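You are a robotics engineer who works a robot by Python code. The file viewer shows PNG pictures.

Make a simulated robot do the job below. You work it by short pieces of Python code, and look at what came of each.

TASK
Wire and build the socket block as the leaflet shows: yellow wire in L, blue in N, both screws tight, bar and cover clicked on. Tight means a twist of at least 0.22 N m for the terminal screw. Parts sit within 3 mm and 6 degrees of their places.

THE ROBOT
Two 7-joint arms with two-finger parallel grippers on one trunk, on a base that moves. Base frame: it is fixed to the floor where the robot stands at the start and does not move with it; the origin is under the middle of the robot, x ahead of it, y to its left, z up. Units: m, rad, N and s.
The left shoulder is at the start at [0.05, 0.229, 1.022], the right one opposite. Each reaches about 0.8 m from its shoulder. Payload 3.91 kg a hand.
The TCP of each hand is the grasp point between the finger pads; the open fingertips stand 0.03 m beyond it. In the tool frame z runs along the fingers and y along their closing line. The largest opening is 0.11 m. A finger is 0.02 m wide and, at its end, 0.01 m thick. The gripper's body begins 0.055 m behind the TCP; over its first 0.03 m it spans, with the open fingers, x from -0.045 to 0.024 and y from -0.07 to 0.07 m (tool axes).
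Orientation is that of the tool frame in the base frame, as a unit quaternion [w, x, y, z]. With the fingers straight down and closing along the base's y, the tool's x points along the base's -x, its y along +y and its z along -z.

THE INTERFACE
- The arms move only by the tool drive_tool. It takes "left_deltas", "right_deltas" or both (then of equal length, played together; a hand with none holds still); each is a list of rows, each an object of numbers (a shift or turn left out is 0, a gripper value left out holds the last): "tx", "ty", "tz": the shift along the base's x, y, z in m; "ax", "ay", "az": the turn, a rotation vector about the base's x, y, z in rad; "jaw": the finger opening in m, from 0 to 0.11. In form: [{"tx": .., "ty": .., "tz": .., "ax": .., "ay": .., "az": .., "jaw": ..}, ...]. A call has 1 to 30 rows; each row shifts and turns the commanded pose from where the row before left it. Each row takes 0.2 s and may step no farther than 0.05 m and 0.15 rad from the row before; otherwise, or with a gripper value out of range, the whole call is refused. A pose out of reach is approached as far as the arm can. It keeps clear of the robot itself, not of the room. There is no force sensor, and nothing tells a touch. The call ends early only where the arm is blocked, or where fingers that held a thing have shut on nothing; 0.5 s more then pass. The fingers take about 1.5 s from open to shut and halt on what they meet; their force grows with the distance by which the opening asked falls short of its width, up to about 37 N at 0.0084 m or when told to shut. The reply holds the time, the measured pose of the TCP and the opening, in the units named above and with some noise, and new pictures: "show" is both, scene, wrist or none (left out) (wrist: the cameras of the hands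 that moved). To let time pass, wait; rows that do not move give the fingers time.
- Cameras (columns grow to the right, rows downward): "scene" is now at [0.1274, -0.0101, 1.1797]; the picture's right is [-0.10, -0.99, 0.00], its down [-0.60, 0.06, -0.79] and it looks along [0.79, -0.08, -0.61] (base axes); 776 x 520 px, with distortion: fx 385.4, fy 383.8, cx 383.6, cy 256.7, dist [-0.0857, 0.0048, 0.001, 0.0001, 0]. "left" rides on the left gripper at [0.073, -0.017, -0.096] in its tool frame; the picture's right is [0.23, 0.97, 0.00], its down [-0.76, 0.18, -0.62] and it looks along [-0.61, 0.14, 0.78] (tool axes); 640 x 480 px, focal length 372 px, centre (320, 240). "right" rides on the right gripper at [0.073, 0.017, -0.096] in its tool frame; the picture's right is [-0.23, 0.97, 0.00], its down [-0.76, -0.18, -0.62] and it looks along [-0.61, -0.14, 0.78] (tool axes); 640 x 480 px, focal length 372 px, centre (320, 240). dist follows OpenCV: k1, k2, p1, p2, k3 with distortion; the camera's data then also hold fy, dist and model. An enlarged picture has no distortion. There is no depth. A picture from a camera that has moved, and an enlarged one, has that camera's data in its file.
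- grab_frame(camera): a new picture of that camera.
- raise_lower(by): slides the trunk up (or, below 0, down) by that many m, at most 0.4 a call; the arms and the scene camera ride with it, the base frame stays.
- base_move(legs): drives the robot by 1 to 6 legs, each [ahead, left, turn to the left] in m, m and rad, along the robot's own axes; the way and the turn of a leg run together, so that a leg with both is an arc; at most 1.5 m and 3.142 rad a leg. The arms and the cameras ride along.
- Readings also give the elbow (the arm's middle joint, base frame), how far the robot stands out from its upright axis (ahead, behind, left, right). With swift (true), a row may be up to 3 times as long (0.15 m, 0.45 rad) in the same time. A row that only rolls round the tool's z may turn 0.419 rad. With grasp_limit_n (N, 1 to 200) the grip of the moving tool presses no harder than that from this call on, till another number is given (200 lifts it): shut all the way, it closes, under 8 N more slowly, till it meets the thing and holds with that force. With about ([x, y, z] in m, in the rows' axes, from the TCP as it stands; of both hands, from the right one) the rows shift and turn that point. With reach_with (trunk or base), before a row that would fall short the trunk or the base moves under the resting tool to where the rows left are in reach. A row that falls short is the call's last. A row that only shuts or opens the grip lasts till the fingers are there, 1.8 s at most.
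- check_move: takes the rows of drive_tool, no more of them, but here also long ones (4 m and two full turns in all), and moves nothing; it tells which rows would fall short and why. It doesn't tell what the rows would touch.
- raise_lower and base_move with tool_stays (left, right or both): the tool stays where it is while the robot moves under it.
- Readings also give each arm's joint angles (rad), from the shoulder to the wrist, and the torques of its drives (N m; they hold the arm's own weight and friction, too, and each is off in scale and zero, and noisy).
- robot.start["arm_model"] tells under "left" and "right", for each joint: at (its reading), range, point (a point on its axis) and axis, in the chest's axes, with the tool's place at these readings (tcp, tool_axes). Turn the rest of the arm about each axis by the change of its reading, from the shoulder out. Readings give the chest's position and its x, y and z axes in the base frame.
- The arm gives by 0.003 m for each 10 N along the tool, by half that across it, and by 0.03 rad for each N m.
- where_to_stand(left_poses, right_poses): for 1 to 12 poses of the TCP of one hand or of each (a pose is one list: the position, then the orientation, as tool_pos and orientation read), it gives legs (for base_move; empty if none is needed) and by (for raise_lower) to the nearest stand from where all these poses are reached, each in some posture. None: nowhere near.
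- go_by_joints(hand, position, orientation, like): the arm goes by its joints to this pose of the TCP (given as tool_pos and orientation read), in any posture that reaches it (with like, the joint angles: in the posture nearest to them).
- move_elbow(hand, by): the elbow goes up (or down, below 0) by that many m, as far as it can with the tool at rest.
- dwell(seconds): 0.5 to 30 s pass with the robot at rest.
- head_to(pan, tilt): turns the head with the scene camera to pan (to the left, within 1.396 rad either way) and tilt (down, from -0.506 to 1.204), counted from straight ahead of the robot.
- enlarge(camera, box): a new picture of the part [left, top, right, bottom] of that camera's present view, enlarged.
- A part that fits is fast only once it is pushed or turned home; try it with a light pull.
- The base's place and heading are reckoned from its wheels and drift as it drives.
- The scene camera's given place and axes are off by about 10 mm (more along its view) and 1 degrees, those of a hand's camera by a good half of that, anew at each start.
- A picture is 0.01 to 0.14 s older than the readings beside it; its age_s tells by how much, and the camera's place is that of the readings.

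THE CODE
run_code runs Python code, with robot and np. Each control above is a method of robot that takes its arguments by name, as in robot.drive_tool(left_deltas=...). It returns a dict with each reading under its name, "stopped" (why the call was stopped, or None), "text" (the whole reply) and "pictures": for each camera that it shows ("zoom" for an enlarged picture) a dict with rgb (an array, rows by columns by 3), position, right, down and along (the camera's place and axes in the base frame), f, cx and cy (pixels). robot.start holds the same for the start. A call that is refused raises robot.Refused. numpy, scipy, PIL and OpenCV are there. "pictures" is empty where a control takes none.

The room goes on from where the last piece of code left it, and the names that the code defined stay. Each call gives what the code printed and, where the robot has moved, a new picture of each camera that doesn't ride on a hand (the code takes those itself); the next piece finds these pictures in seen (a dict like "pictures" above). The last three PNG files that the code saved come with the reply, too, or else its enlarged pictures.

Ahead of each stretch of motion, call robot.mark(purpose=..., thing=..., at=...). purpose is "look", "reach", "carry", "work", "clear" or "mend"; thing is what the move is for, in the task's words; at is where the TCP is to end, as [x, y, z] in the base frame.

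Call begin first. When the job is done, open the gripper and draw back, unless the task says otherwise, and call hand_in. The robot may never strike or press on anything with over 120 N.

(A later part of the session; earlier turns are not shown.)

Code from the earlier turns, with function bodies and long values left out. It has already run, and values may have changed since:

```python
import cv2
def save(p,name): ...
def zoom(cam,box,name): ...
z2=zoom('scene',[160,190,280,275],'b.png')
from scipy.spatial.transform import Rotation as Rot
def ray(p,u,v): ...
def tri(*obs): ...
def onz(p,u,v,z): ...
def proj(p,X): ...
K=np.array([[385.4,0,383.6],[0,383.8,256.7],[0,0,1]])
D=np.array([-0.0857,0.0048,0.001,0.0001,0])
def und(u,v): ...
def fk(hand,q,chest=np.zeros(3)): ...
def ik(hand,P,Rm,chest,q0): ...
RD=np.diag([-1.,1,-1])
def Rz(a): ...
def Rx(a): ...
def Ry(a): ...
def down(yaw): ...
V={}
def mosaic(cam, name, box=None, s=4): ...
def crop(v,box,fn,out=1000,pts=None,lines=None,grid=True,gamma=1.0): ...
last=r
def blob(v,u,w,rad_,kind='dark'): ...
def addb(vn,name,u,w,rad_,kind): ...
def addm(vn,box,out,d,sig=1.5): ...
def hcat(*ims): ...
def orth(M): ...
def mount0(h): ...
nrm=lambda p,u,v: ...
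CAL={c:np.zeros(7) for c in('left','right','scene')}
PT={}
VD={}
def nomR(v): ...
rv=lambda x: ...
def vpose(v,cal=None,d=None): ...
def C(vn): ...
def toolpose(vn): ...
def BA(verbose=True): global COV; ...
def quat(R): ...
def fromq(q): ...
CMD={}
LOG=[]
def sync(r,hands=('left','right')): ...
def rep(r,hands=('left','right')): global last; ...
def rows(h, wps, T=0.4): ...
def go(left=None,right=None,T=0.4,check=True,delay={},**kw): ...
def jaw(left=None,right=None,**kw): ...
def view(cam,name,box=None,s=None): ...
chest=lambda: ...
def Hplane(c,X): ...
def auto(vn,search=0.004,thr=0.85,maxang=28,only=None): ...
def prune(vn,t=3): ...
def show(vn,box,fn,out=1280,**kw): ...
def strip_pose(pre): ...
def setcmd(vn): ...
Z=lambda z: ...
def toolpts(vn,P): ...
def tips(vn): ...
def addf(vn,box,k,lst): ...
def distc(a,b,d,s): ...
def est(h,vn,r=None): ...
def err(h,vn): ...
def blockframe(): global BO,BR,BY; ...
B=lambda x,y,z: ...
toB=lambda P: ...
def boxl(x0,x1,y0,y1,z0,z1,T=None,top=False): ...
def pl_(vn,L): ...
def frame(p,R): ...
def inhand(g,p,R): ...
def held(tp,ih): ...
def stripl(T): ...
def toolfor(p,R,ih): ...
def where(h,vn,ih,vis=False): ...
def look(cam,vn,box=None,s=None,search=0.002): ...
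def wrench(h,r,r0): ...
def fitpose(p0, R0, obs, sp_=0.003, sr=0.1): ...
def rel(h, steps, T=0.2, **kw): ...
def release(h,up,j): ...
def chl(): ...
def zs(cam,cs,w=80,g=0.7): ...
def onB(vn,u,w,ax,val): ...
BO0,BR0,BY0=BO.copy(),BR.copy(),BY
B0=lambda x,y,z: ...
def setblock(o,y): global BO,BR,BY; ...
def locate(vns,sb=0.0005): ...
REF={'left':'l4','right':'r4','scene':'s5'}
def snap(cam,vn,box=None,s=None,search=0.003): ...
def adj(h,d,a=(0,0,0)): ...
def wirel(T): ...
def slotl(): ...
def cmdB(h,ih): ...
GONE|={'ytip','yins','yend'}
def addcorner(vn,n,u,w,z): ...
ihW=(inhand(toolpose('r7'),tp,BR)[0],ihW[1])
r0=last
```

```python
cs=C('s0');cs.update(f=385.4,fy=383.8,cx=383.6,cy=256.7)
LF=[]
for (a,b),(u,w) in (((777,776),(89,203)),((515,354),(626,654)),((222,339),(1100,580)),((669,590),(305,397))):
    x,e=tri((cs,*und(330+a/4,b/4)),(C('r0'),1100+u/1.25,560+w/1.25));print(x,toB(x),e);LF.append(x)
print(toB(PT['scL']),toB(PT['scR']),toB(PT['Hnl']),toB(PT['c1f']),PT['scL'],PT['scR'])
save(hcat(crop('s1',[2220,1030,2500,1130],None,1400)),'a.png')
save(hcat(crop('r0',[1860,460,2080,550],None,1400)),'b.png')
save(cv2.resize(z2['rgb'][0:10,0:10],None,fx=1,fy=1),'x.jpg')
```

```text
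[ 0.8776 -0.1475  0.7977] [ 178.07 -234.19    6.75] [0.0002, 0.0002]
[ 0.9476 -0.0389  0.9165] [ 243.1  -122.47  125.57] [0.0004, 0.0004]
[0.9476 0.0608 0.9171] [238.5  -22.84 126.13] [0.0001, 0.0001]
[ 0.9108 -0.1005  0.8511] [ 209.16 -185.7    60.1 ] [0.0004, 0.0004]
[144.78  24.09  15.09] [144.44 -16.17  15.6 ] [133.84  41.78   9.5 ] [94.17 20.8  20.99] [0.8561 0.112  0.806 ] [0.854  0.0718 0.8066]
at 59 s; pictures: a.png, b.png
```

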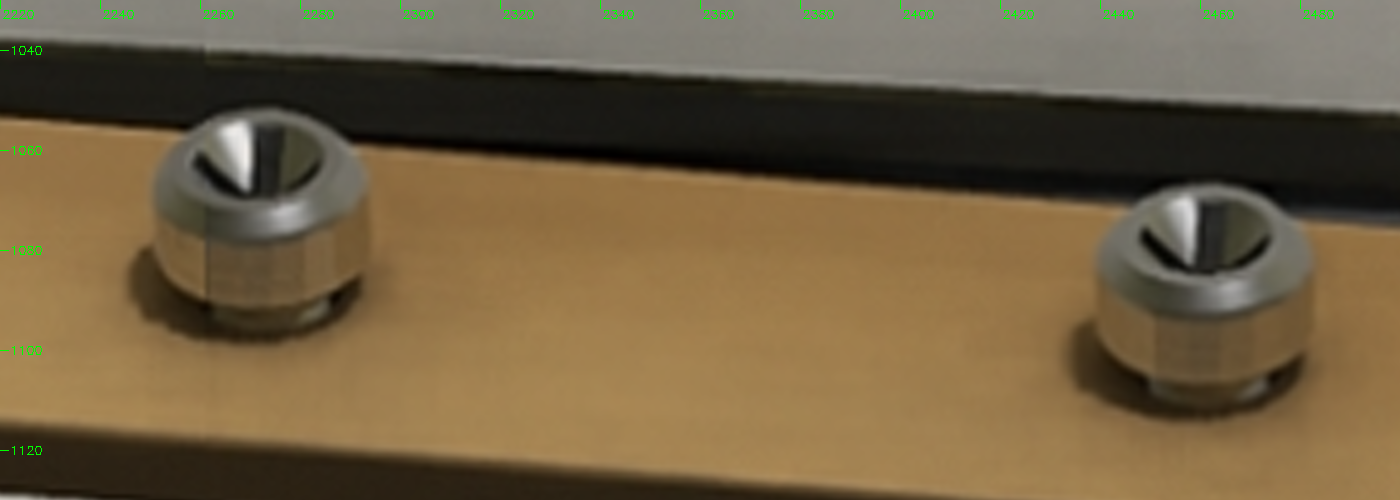

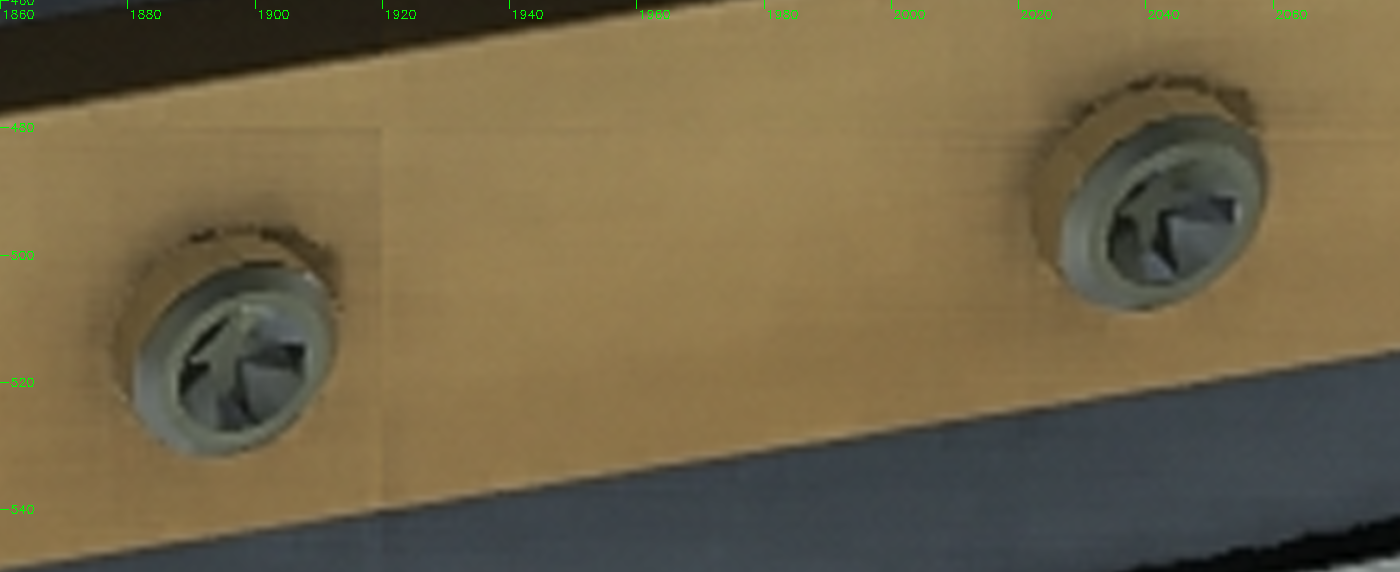

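```python
PT['scR']=tri((C('s1'),2220+1206/5,1030+232/5),(C('r0'),1860+241/6.364,460+369/6.364))[0]
PT['scL']=tri((C('s1'),2220+259/5,1030+158/5),(C('r0'),1860+1172/6.364,460+222/6.364))[0]
print(toB(PT['scR']),toB(PT['scL']))
adj('right',(0,-0.8,-0.6))
gp=PT['scR'].copy();gp[2]=BO[2]+0.0104+0.03
robot.mark(purpose='reach',thing='terminal screw',at=gp.tolist())
go(right=[(CMD['right'][0]+Z(0.035),None,None,0.07),(gp+Z(0.03),down(BY0),0.02,0.15),(gp+Z(0.012),None,None,0.03)])
err('right','r7')
snap('right','r8',[0,0,640,240]);locate(['r8'],1e-6)
p,R=toolpose('r8');print(((p-CMD['right'][0])*1000).round(1))
crop('r8',[600,0,2400,960],'a.png',1800,pts=proj(C('r8'),np.array([PT[n] for n in ('scR','scL','Hnl','Hnr','Hfl','Hfr')])))
```

```text
[144.31 -16.19  15.98] [144.51  23.87  15.92]
t 63.3 right [0.854, 0.0714, 0.8445] rot [-3.1 -0.1 -0. ] gap 0.0199 q [1.81, -0.15, -1.686, 0.819, -1.297, 1.623, -2.124] tau [14.0, 1.9, 5.53, -2.12, -0.04, -0.08, 0.09] el [ 0.66 -0.16  1.01]
right est [0.8556 0.0717 0.8422] minus cmd [ 1.8 -0.  -1.1] [-0.03 -0.1  -0.24]
r8 corr [-1.5  0.3  0.5  0.4  0.  -0.3] {'c1f': 0.6, 'c2f': 0.2, 'c3f': 0.1, 'c3n': 0.1, 'Hnl': 2.5, 'Hfl': 1.1}
block shift [0.61 0.35 0.  ] 0.24
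[ 0.4  0.3 -0.6]
at 63 s; pictures: scene, a.png
```

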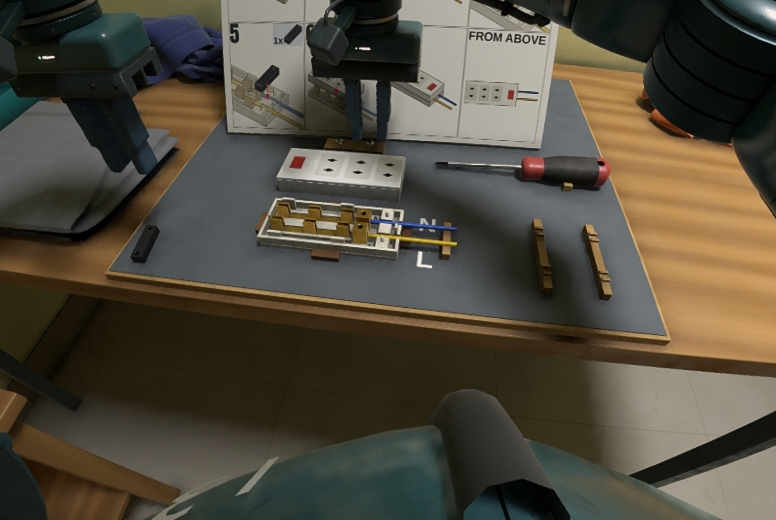

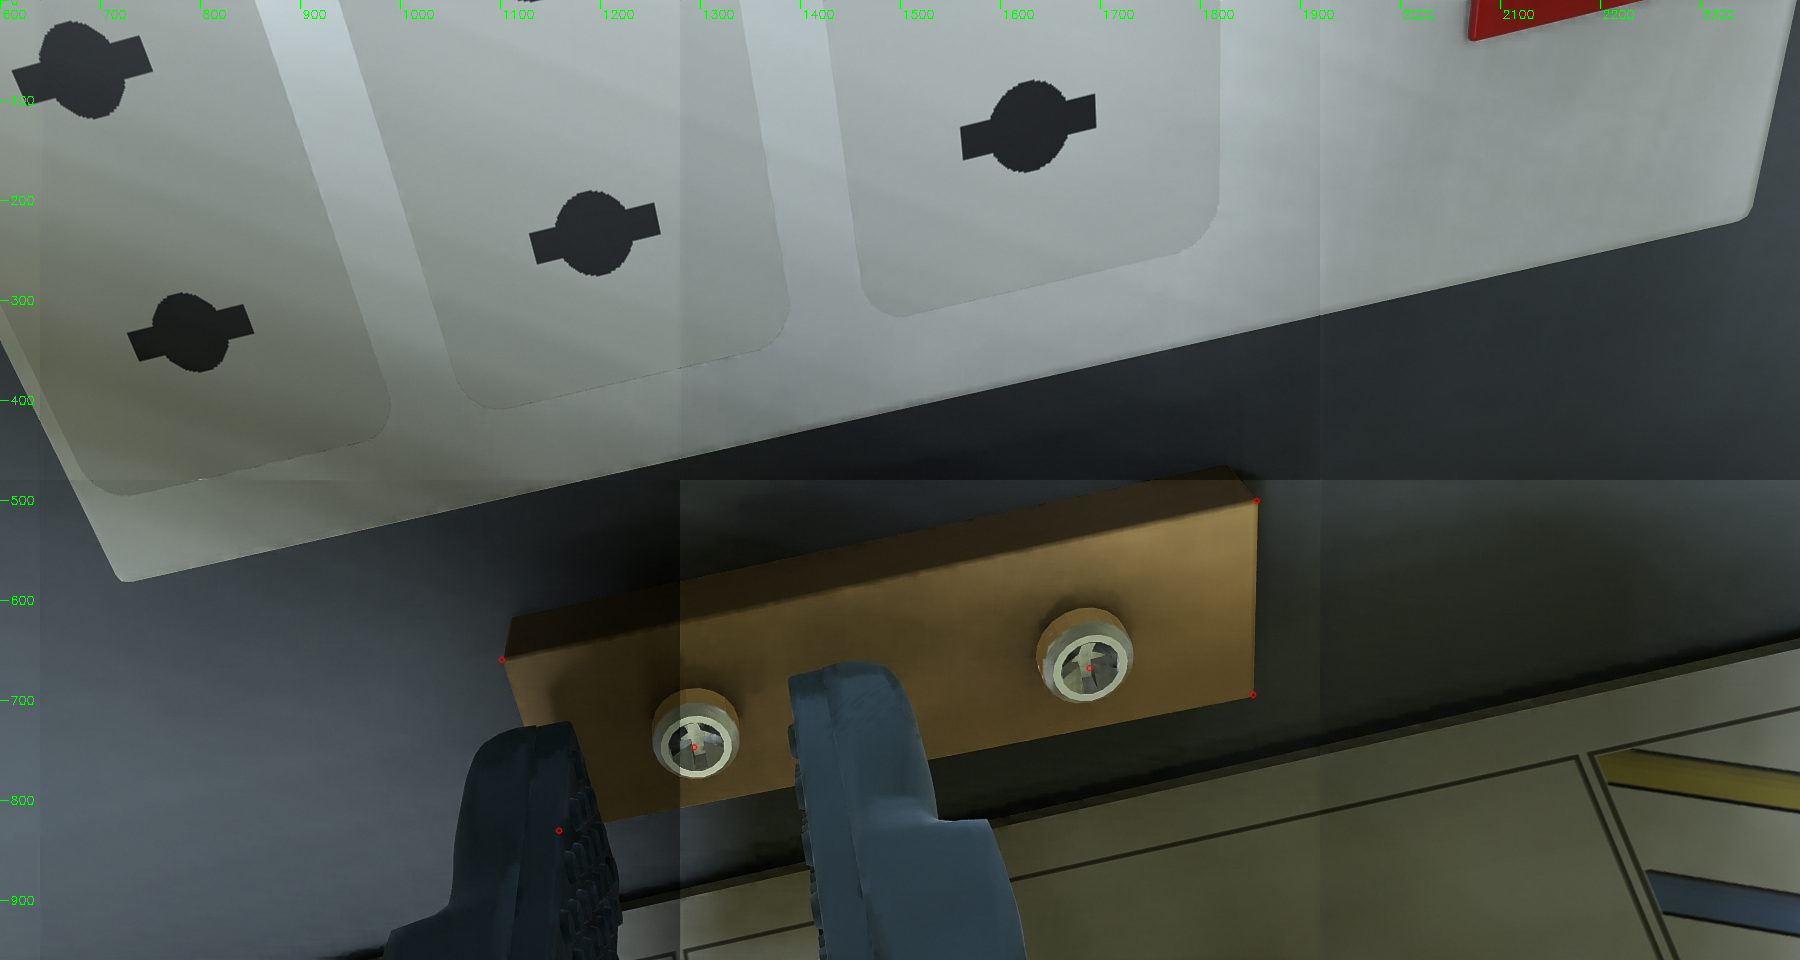

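```python
REF['right']='r8';r0=last
go(right=[(gp+np.array([-0.0002,0.0002,0.0]),None,None,0.02)],T=0.2);err('right','r8');print(toB(est('right','r8')[0]),wrench('right',last,r0))
save(hcat(zs('right',[(325,200)],100),zs('scene',[(368,140)],50)),'a.png')
```

```text
t 64.5 right [0.8517, 0.0724, 0.8321] rot [-3.1 -0.1 -0. ] gap 0.0199 q [1.794, -0.138, -1.693, 0.85, -1.306, 1.602, -2.107] tau [14.12, 1.69, 5.8, -1.97, -0.05, -0.03, 0.06] el [ 0.67 -0.17  1.01]
right est [0.8525 0.0718 0.8318] minus cmd [-1.1 -0.2  0.5] [ 0.03 -0.14 -0.3 ]
[142.97 -16.26  40.9 ] [ 0.54 -0.12 -0.46  0.07  0.08 -0.03]
at 64 s; pictures: scene, a.png
```

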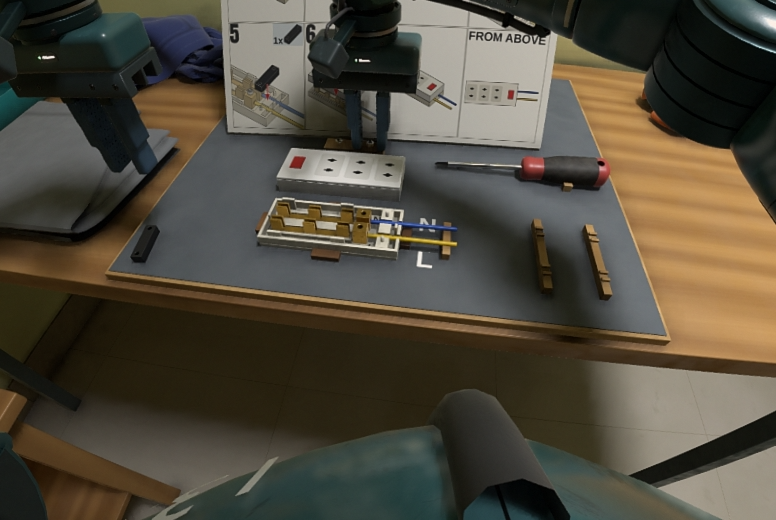

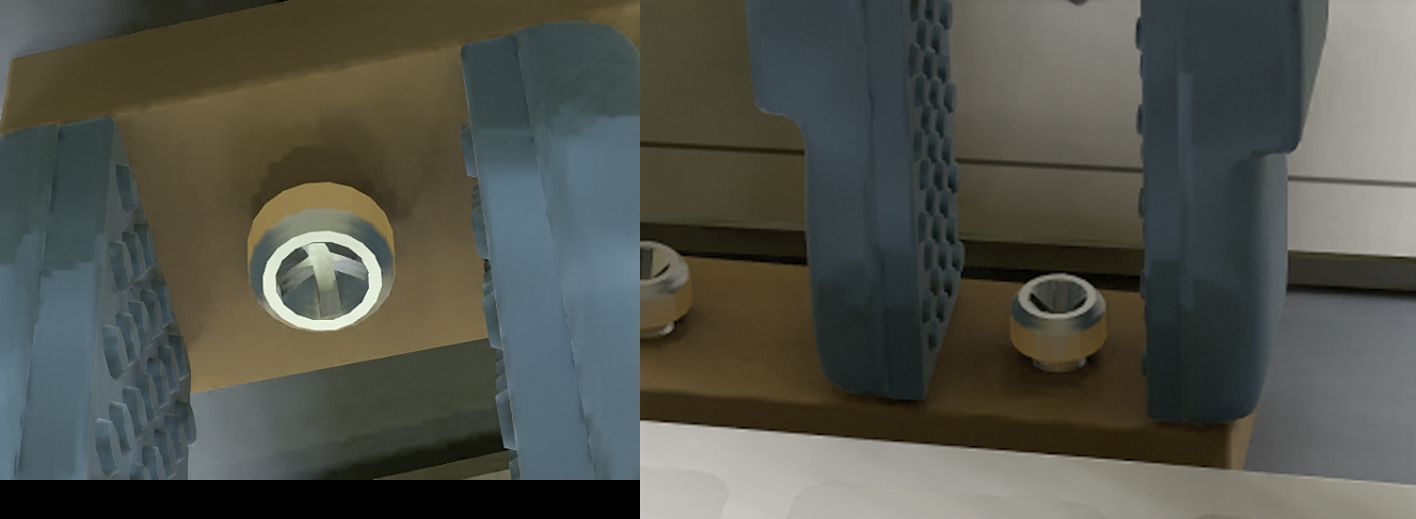

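```python
jaw(right=0)
assert 0.006<last['right_finger_gap']<0.011
g=est('right','r8');ihS=inhand(g,PT['scR'],BR0);ihS[0][1]=0;ihS=(ihS[0],RD.T);print(ihS[0])
GONE.add('scR')
p,R=toolfor(PT['hN']+Z(0.016+0.004),BR0,ihS)
robot.mark(purpose='carry',thing='terminal screw',at=(p-Z(0.008)).tolist())
go(right=[(CMD['right'][0]+Z(0.014),None,None,0.03),(CMD['right'][0]+Z(0.04),None,None,0.08),(p+Z(0.012),R,None,0.14),(p,None,None,0.015)])
snap('right','r9',[0,0,640,240]);snap('scene','s9',[320,160,449,246]);locate(['r9','s9'],0.0005)
sp=where('right','r9',ihS,True);cmdB('right',ihS)
T=frame(*sp);L=[(T(0,0,0),T(0,0,-16)),(PT['hN'],PT['hN']+Z(0.02))]
def zv(cam,vn,u,w,wd,g=0.75,lines=None,pts=None):
    h=wd*(0.75 if cam!='scene' else 0.67)
    z=robot.enlarge(camera=cam,box=[int(u-wd/2),int(w-h/2),int(u+wd/2),int(w+h/2)])['pictures']['zoom']
    c=C(vn);c.update(f=z['f']*(1+CAL[cam][6]),cx=z['cx'],cy=z['cy'],rgb=z['rgb']);H,W=z['rgb'].shape[:2]
    c['im']=crop(c,[0,0,W,H],None,W,gamma=g,grid=False,lines=None if lines is None else [(proj(c,a),proj(c,b)) for a,b in lines],pts=None if pts is None else proj(c,np.array(pts)))
    return c
def zat(vn,X,wd,**kw):
    v=V[vn];u,w=proj(C(vn),X)/v['s']-v['pad']
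    if v['cam']=='scene':
        u,w=cv2.projectPoints(np.array([[(u-383.6)/385.4,(w-256.7)/385.4,1.]]),np.zeros(3),np.zeros(3),K,D)[0][0,0]
    else: u=np.clip(u,wd/2,640-wd/2);w=np.clip(w,wd*.375,480-wd*.375)
    return zv(v['cam'],vn,u,w,wd,**kw)
za=zat('r9',PT['hN']+Z(0.008),90);zb=zat('s9',PT['hN']+Z(0.008),54)
save(hcat(za['im'],zb['im']),'a.png');show('r9',[0,0,2560,960],'b.png')
```

```text
t 65.4 right [0.8517, 0.0724, 0.8321] rot [-3.2 -0.2 -0. ] gap 0.0081 q [1.794, -0.138, -1.693, 0.85, -1.306, 1.602, -2.107] tau [14.37, 1.37, 5.9, -2.26, -0.04, -0.04, 0.06] el [ 0.67 -0.17  1.01]
[-0.0013  0.      0.0249]
t 68.6 right [0.7164, 0.0645, 0.8592] rot [-3.2 -0.2 -0. ] gap 0.008 q [1.929, 0.075, -1.637, 1.545, -1.215, 1.543, -1.634] tau [11.65, 1.5, 7.21, -2.68, -0.07, -0.07, 0.07] el [ 0.66 -0.23  1.05]
r9 corr [-0.2 -0.2 -0.3  0.   0.4 -0.5] {'hL': 0.2, 'Bfl': 0.6, 'Bfr': 0.8, 'Bnr': 0.6, 'Bnl': 0.8, 'pinN': 6.7, 'pinL': 0.8, 'tNfr': 7.5, 'Rfr': 0.5, 'Rnl': 2.8, 'Rnr': 1.0, 'L': 0.9, 'N1': 0.6, 'N2': 0.7, 'L1': 0.8, 'L2': 0.7}
s9 corr [-0.3 -0.1  0.1  0.3  0.2 -0. ] {'hL': 0.5, 'hN': 0.3, 'c1n': 0.4, 'Bfr': 0.6, 'pinN': 2.7, 'tLfr': 0.9, 'tNfr': 3.1, 'sdtip': 0.4, 'Rfl': 0.8, 'N1': 0.2, 'N2': 0.4, 'N3': 0.4, 'N4': 0.7}
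block shift [-0.27  0.54  0.  ] -0.19
part in block frame [ 10.51 -30.38  42.11] [ 0.07 -0.13 -0.04]
cmd part [ 10.77 -31.25  42.34] [0.   0.   0.19]
at 69 s; pictures: scene, a.png, b.png
```

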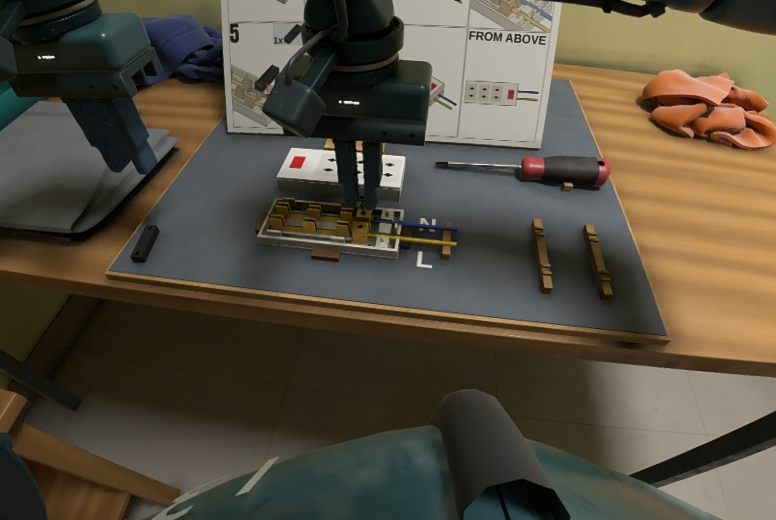

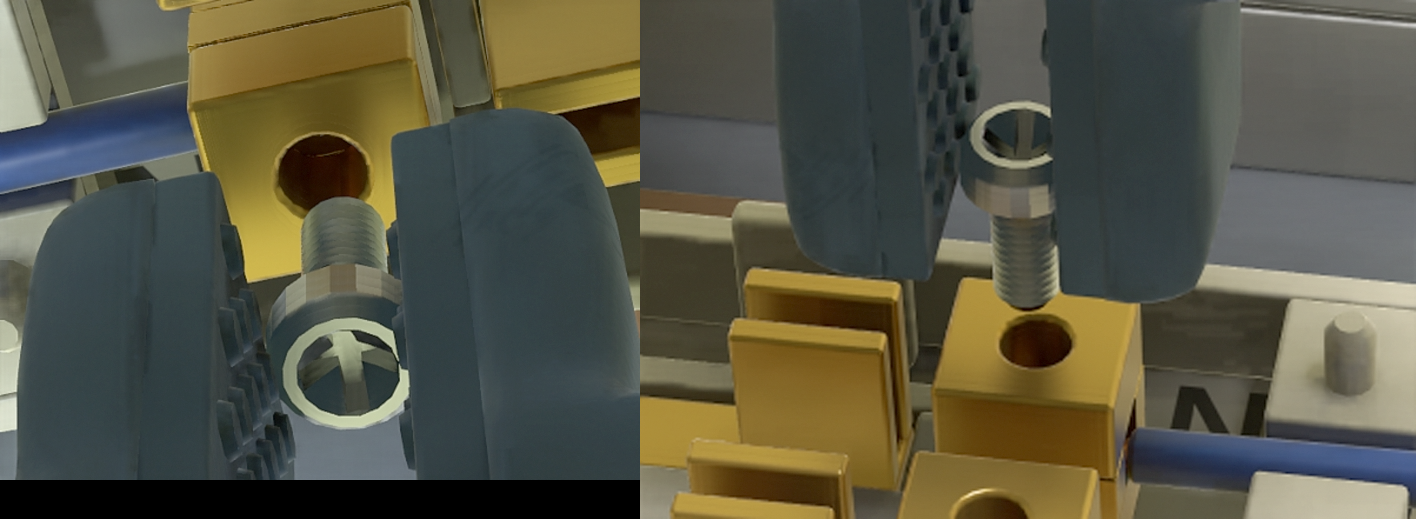

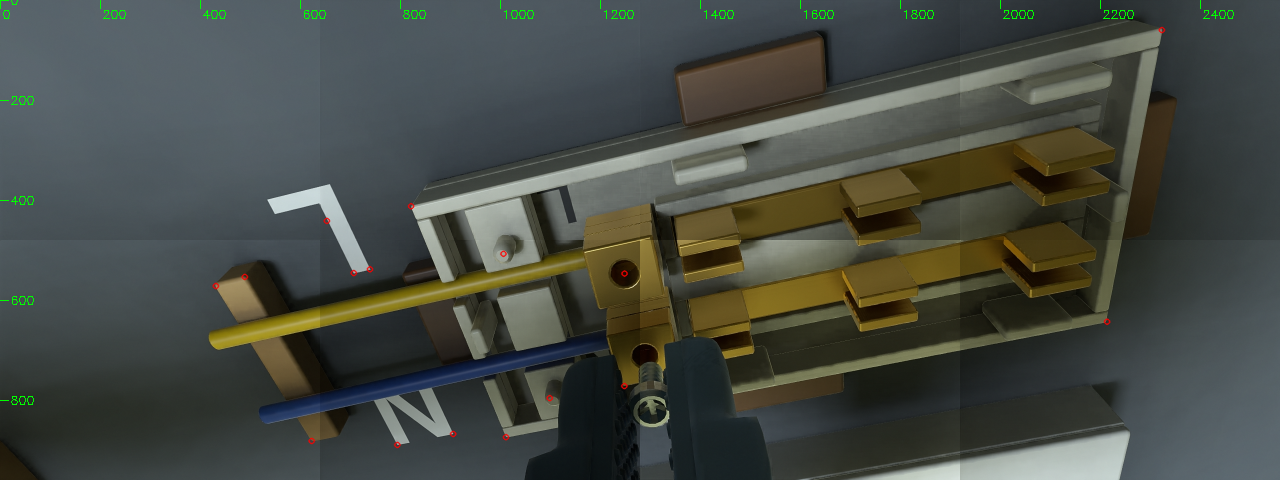

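```python
hd,e=tri((za,347,373),(zb,378,135));tp,e2=tri((za,343,232),(zb,386,287));ho,e3=tri((za,323,175),(zb,396,341))
print(toB(hd),e,toB(tp),e2,toB(ho),e3)
def circ(c,r,n=24,R=np.eye(3)):
    P=[c+R@np.array([np.cos(a),np.sin(a),0])*r/1000 for a in np.linspace(0,2*np.pi,n+1)];return list(zip(P[:-1],P[1:]))
def ov(c,L,k=1.3,g=0.75):
    H,W=c['rgb'].shape[:2];return crop(c,[0,0,W,H],None,int(W*k),gamma=g,grid=False,lines=[(proj(c,a),proj(c,b)) for a,b in L])
L=circ(hd,3.4)+circ(tp,2.5)+circ(ho,2.85)+[(ho,ho+Z(0.02))]
save(hcat(ov(za,L),ov(zb,L)),'a.png')
```

```text
[ 10.99 -30.35  42.  ] [0.0001, 0.0001] [ 11.2  -30.25  26.64] [0.0001, 0.0001] [  9.39 -31.08  22.78] [0.0, 0.0]
at 69 s; pictures: a.png
```

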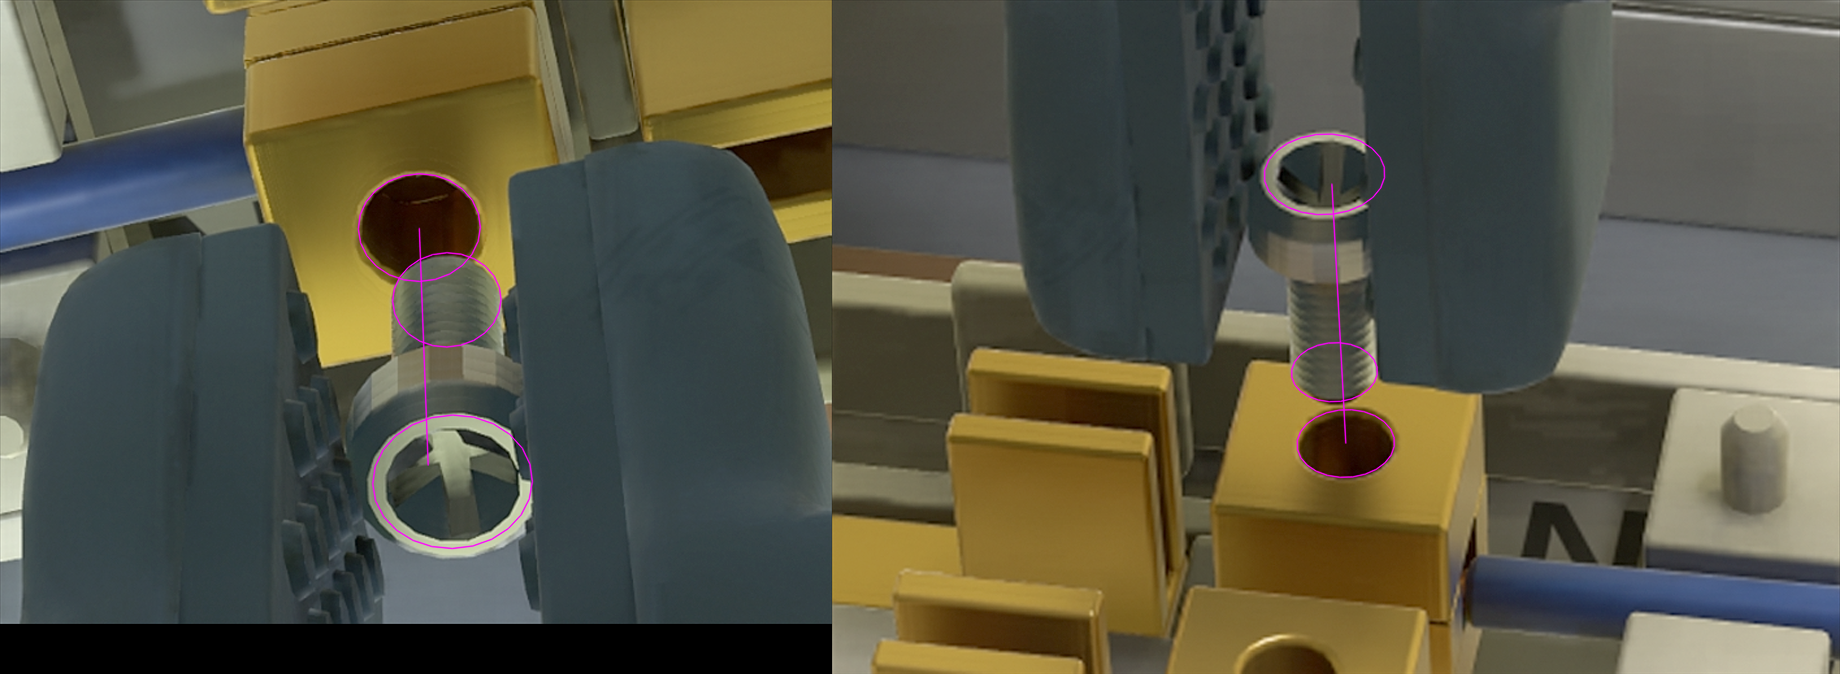

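```python
REF['right']='r9';REF['scene']='s9'
ihT=(inhand(toolpose('r9'),tp+(PT['hN']-ho),BR)[0],RD.T)
rel('right',[((-1.7,-0.75,-2.6),None,0.007)]);r0=last
sp=where('right','r9',ihT)
def quick(cam,vn):
    p0=robot.grab_frame(camera=cam)['pictures'][cam];s=6 if cam=='scene' else 4;pad=40 if cam=='scene' else 0
    v={k:np.array(p0[k],float) for k in('position','right','down','along')};v.update(f=p0['f']*s,cx=(p0['cx']+pad)*s,cy=(p0['cy']+pad)*s,cam=cam,name=vn,s=s,pad=pad,low=p0['rgb']);V[vn]=v
    if cam!='scene':
        p,R=est(cam,REF[cam]);t0,R0=mount0(cam);p=p+R@t0;R=R@R0
    else:
        m=V[REF[cam]];d=VD[REF[cam]];p=m['position']+d[:3];R=rv(d[3:])@nomR(m)
    VD[vn]=np.r_[p-v['position'],Rot.from_matrix(R@nomR(v).T).as_rotvec()]
def pair(X,h='right',w1=90,w2=54):
    quick(h,'qh');quick('scene','qs');a=zat('qh',X,w1);b=zat('qs',X,w2);save(hcat(a['im'],b['im']),'a.png');return a,b
za,zb=pair(PT['hN']+Z(0.006))
```

```text
t 69.6 right [0.7154, 0.064, 0.8544] rot [-3.1 -0.1 -0.1] gap 0.008 q [1.925, 0.08, -1.641, 1.56, -1.22, 1.536, -1.623] tau [11.61, 2.0, 7.32, -2.69, -0.11, -0.07, 0.1] el [ 0.66 -0.23  1.05]
part in block frame [  9.69 -31.73  22.56] [ 0.03 -0.16 -0.21]
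at 70 s; pictures: scene, a.png
```

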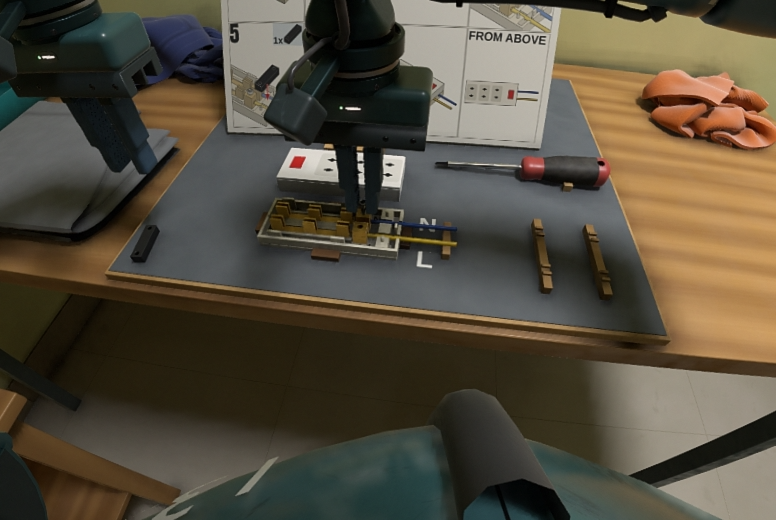

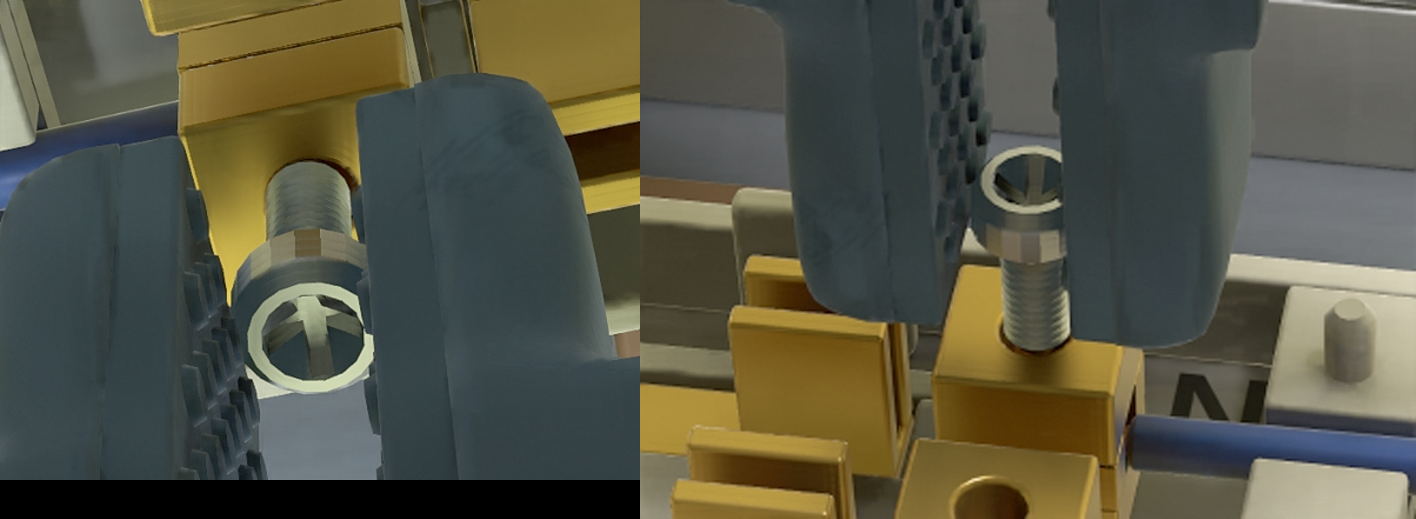

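```python
rel('right',[((0,0.15,-3.5),None,0.007)])
sp=where('right','r9',ihT);cmdB('right',ihT);print(wrench('right',last,r0))
za,zb=pair(PT['hN']+Z(0.006))
```

```text
t 70.5 right [0.7148, 0.0623, 0.8534] rot [-3.1 -0.1 -0. ] gap 0.008 q [1.922, 0.08, -1.644, 1.562, -1.223, 1.532, -1.623] tau [11.48, 1.51, 7.17, -2.53, -0.08, -0.08, 0.08] el [ 0.66 -0.23  1.05]
part in block frame [  9.77 -31.66  20.43] [ 0.04 -0.16 -0.15]
cmd part [  9.98 -31.79  20.33] [0.   0.   0.19]
[ 0.14 -1.06  0.53  0.19 -0.   -0.02]
at 71 s; pictures: scene, a.png
```

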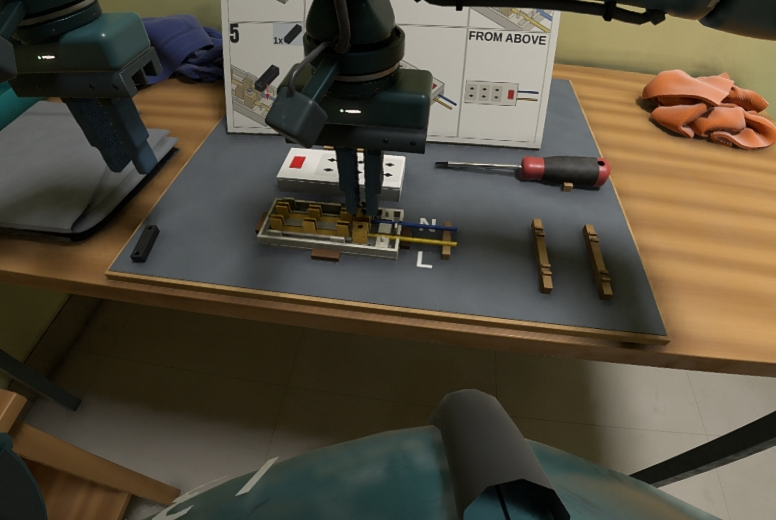

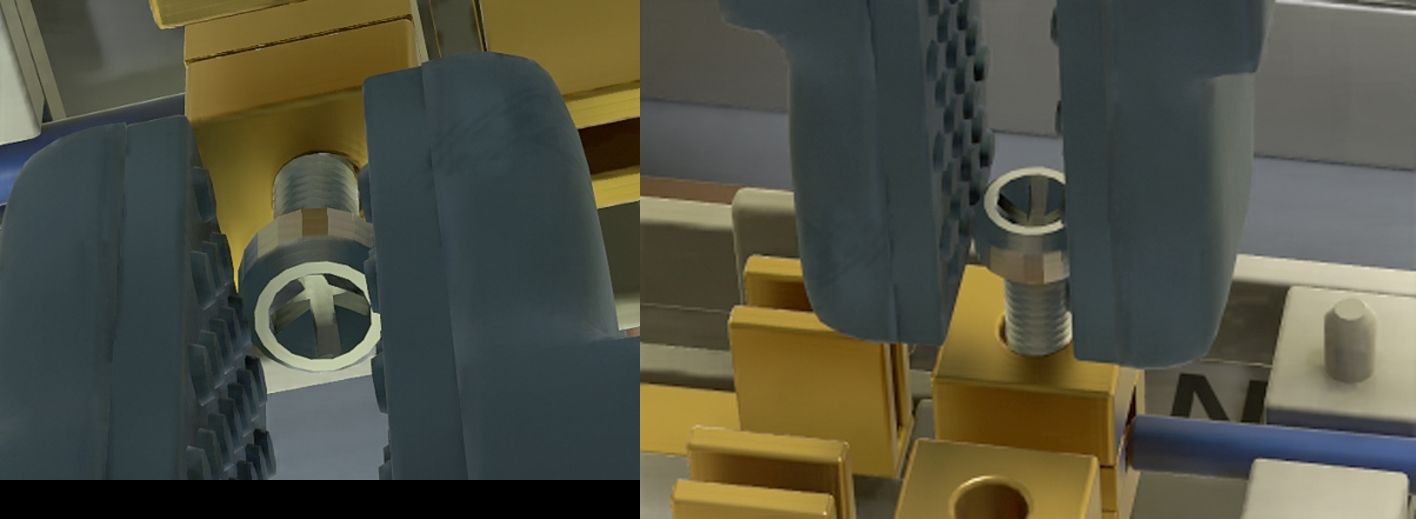

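```python
rel('right',[((0,0.15,-3.2),None,0.008)])
sp=where('right','r9',ihT);cmdB('right',ihT);print(wrench('right',last,r0))
za,zb=pair(PT['hN']+Z(0.006))
```

```text
t 71.5 right [0.7157, 0.0631, 0.8498] rot [-3.1 -0.1 -0. ] gap 0.008 q [1.916, 0.079, -1.648, 1.56, -1.229, 1.529, -1.623] tau [11.18, 1.96, 7.31, -2.39, -0.12, -0.15, 0.03] el [ 0.66 -0.23  1.05]
part in block frame [ 11.12 -31.78  17.27] [-0.02 -0.17 -0.27]
cmd part [  9.98 -31.64  17.13] [0.   0.   0.19]
[ 0.71  0.77  0.98 -0.23  0.15 -0.07]
at 72 s; pictures: scene, a.png
```

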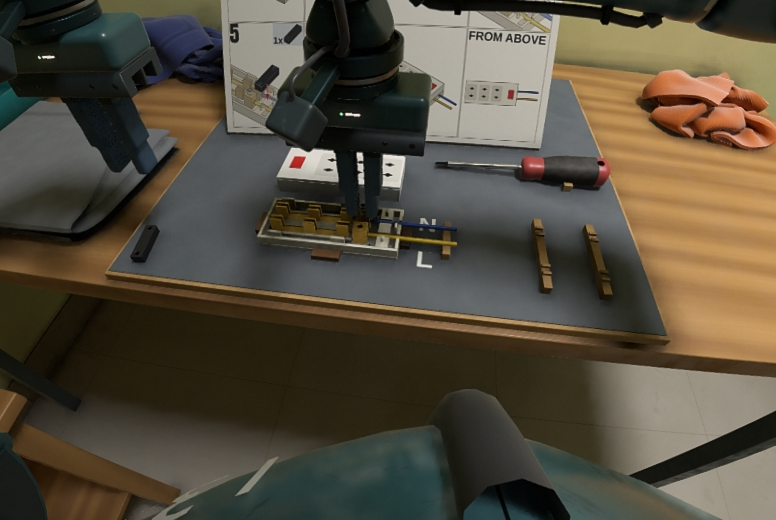

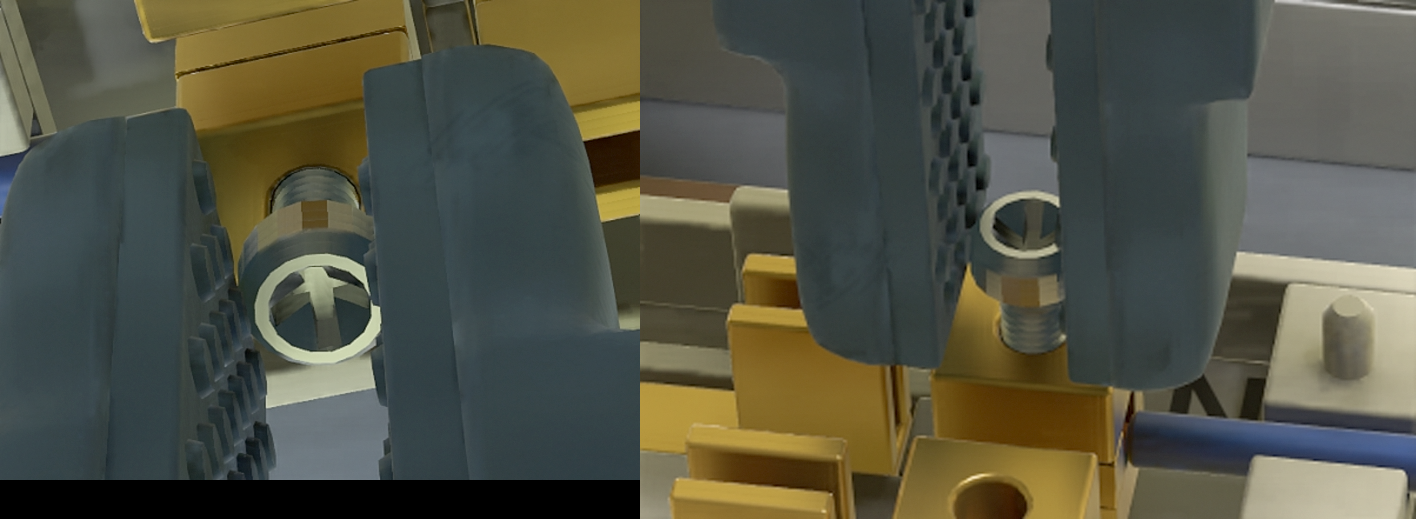

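```python
rel('right',[((-0.5,0,-2.6),None,0.008)])
sp=where('right','r9',ihT);cmdB('right',ihT);print(wrench('right',last,r0))
za,zb=pair(PT['hN']+Z(0.006))
```

```text
t 72.3 right [0.715, 0.0636, 0.849] rot [-3.1 -0.3  0.2] gap 0.008 q [1.916, 0.082, -1.648, 1.567, -1.232, 1.524, -1.618] tau [9.19, 1.35, 5.26, -0.87, 0.37, 0.43, 0.1] el [ 0.66 -0.24  1.05]
part in block frame [ 10.56 -31.58  16.96] [ 0.18 -0.33 -0.33]
cmd part [  9.48 -31.64  14.53] [0.   0.   0.19]
[ 4.03  3.49  6.53 -0.22  0.24 -0.  ]
at 72 s; pictures: scene, a.png
```

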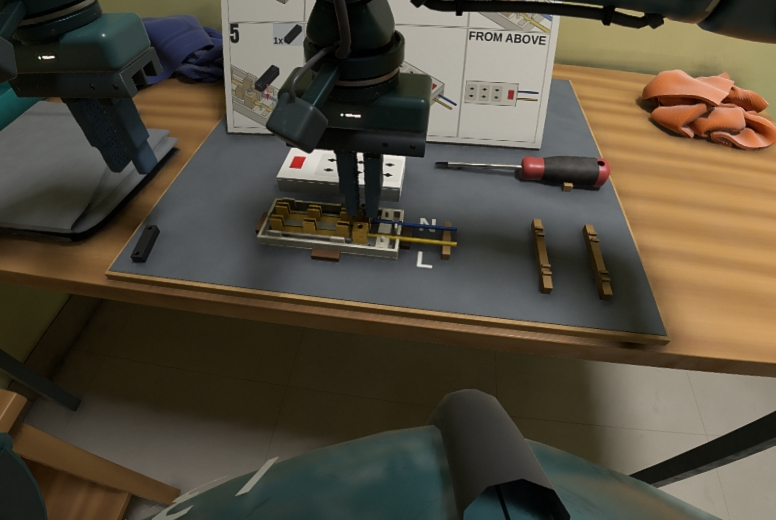

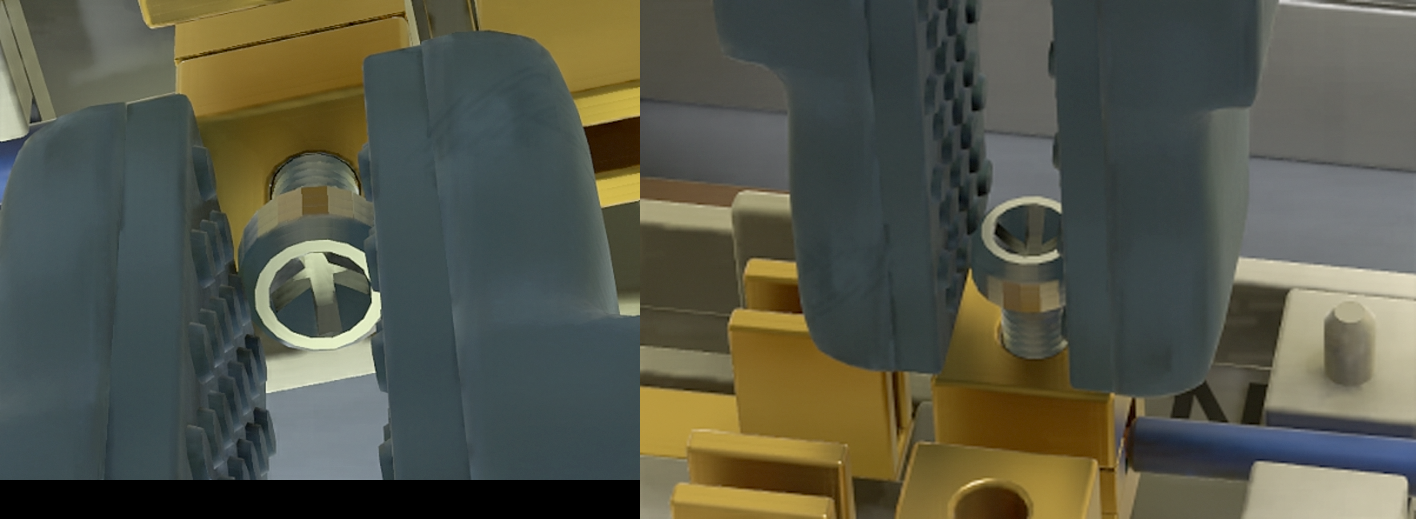

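```python
robot.mark(purpose='clear',thing='terminal screw',at=(CMD['right'][0]+Z(0.025)).tolist())
release('right',0.002,0.019)
gp=PT['scL'].copy();gp[2]=BO[2]+0.0104+0.03
robot.mark(purpose='reach',thing='second terminal screw',at=gp.tolist())
go(right=[(CMD['right'][0]+Z(0.025),None,None,0.06),(gp+Z(0.03),down(BY0),None,0.15),(gp+Z(0.012),None,None,0.05),(gp,None,None,0.02)])
err('right','r8');print(toB(est('right','r8')[0]),toB(PT['scL']))
za,zb=pair(PT['scL'],w1=100)
save(zs('scene',[(363,212)],60),'b.png')
```

```text
t 73.0 right [0.7147, 0.0632, 0.8484] rot [-2.7 -0.3  0.1] gap 0.0191 q [1.915, 0.082, -1.648, 1.571, -1.234, 1.522, -1.625] tau [11.39, 1.85, 7.34, -2.99, -0.02, -0.02, 0.03] el [ 0.66 -0.24  1.05]
t 76.0 right [0.855, 0.1129, 0.8327] rot [-2.6 -0.5  0.1] gap 0.0191 q [1.775, -0.325, -1.693, 0.581, -1.311, 1.623, -2.192] tau [12.52, 1.89, 3.84, -1.76, -0.11, -0.11, 0.11] el [ 0.65 -0.11  1.  ]
right est [0.8554 0.113  0.8307] minus cmd [-0.4  1.2 -0.6] [ 0.26 -0.4   0.17]
[144.71  25.91  39.78] [145.21  24.76  15.92]
at 76 s; pictures: scene, a.png, b.png
```

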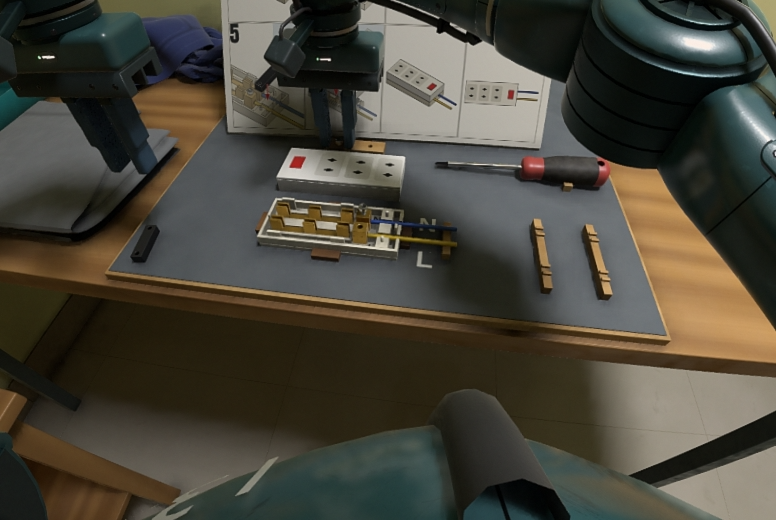

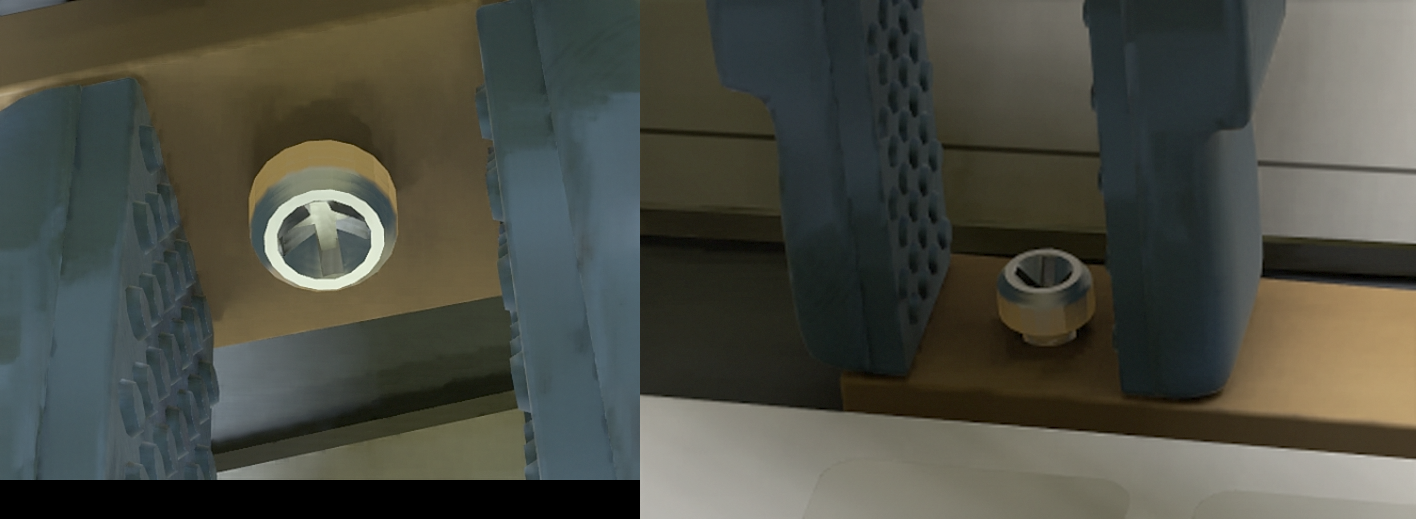

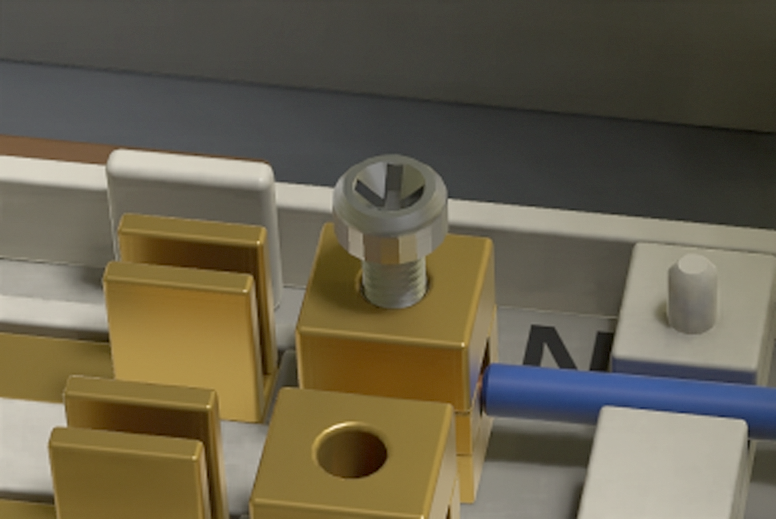

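```python
r=robot.drive_tool(right_deltas=[{'ty':-0.0007,'tz':0.0003},{'jaw':0.0}]);rep(r,['right']);CMD['right'][0]=CMD['right'][0]+[0,-0.0007,0.0003];CMD['right'][2]=0
assert 0.006<last['right_finger_gap']<0.011
g=est('right','r8');ihS=inhand(g,PT['scL'],BR0);ihS[0][1]=0;ihS[0][0]-=0.0006;ihS=(ihS[0],RD.T);print(ihS[0])
GONE|={'scL','hN','tNfr','tNfl','pinN'}
p,R=toolfor(PT['hL']+Z(0.016+0.003),BR0,ihS)
robot.mark(purpose='carry',thing='second terminal screw',at=(p-Z(0.009)).tolist())
go(right=[(CMD['right'][0]+Z(0.014),None,None,0.03),(CMD['right'][0]+Z(0.047),None,None,0.08),(p+Z(0.02),R,None,0.14),(p+Z(0.008),None,None,0.04),(p,None,None,0.015)])
snap('right','r10',[0,0,640,240]);snap('scene','s10',[320,170,449,256]);locate(['r10','s10'],0.0005)
sp=where('right','r10',ihS,True);cmdB('right',ihS)
za=zat('r10',PT['hL']+Z(0.008),90);zb=zat('s10',PT['hL']+Z(0.008),54)
save(hcat(za['im'],zb['im']),'a.png')
```

```text
t 77.3 right [0.8555, 0.1119, 0.8319] rot [-2.9 -0.3  0.1] gap 0.0082 q [1.775, -0.325, -1.695, 0.576, -1.311, 1.627, -2.192] tau [14.05, 1.97, 4.46, -1.98, -0.05, 0.02, 0.09] el [ 0.66 -0.11  1.  ]
[0.     0.     0.0238]
t 81.1 right [0.6979, 0.0652, 0.8553] rot [-2.9 -0.3 -0. ] gap 0.0081 q [1.936, 0.082, -1.632, 1.616, -1.213, 1.524, -1.574] tau [11.2, 1.48, 7.12, -3.29, -0.13, -0.08, 0.09] el [ 0.67 -0.23  1.05]
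r10 corr [-0.  -0.1  0.5 -0.1 -0.1  0.5] {'Bfl': 0.2, 'Bnr': 0.3, 'Bnl': 0.9, 'pinL': 2.5, 'Rnl': 2.7, 'Rnr': 1.0, 'L': 1.0, 'L1': 0.6, 'L2': 0.8}
s10 corr [-0.   0.  -0.2 -0.1  0.5  0. ] {'Bfr': 1.2, 'Bnr': 1.1, 'Rfl': 1.4, 'Rnl': 0.7, 'N1': 0.1, 'N2': 0.2, 'N3': 0.1, 'N4': 0.2, 'L1': 0.7, 'L2': 0.5}
block shift [-0.28  0.46  0.  ] -0.32
part in block frame [ -9.88 -30.17  40.26] [ 0.17 -0.27  0.2 ]
cmd part [ -9.3  -31.1   41.35] [0.   0.   0.32]
at 81 s; pictures: scene, a.png
```

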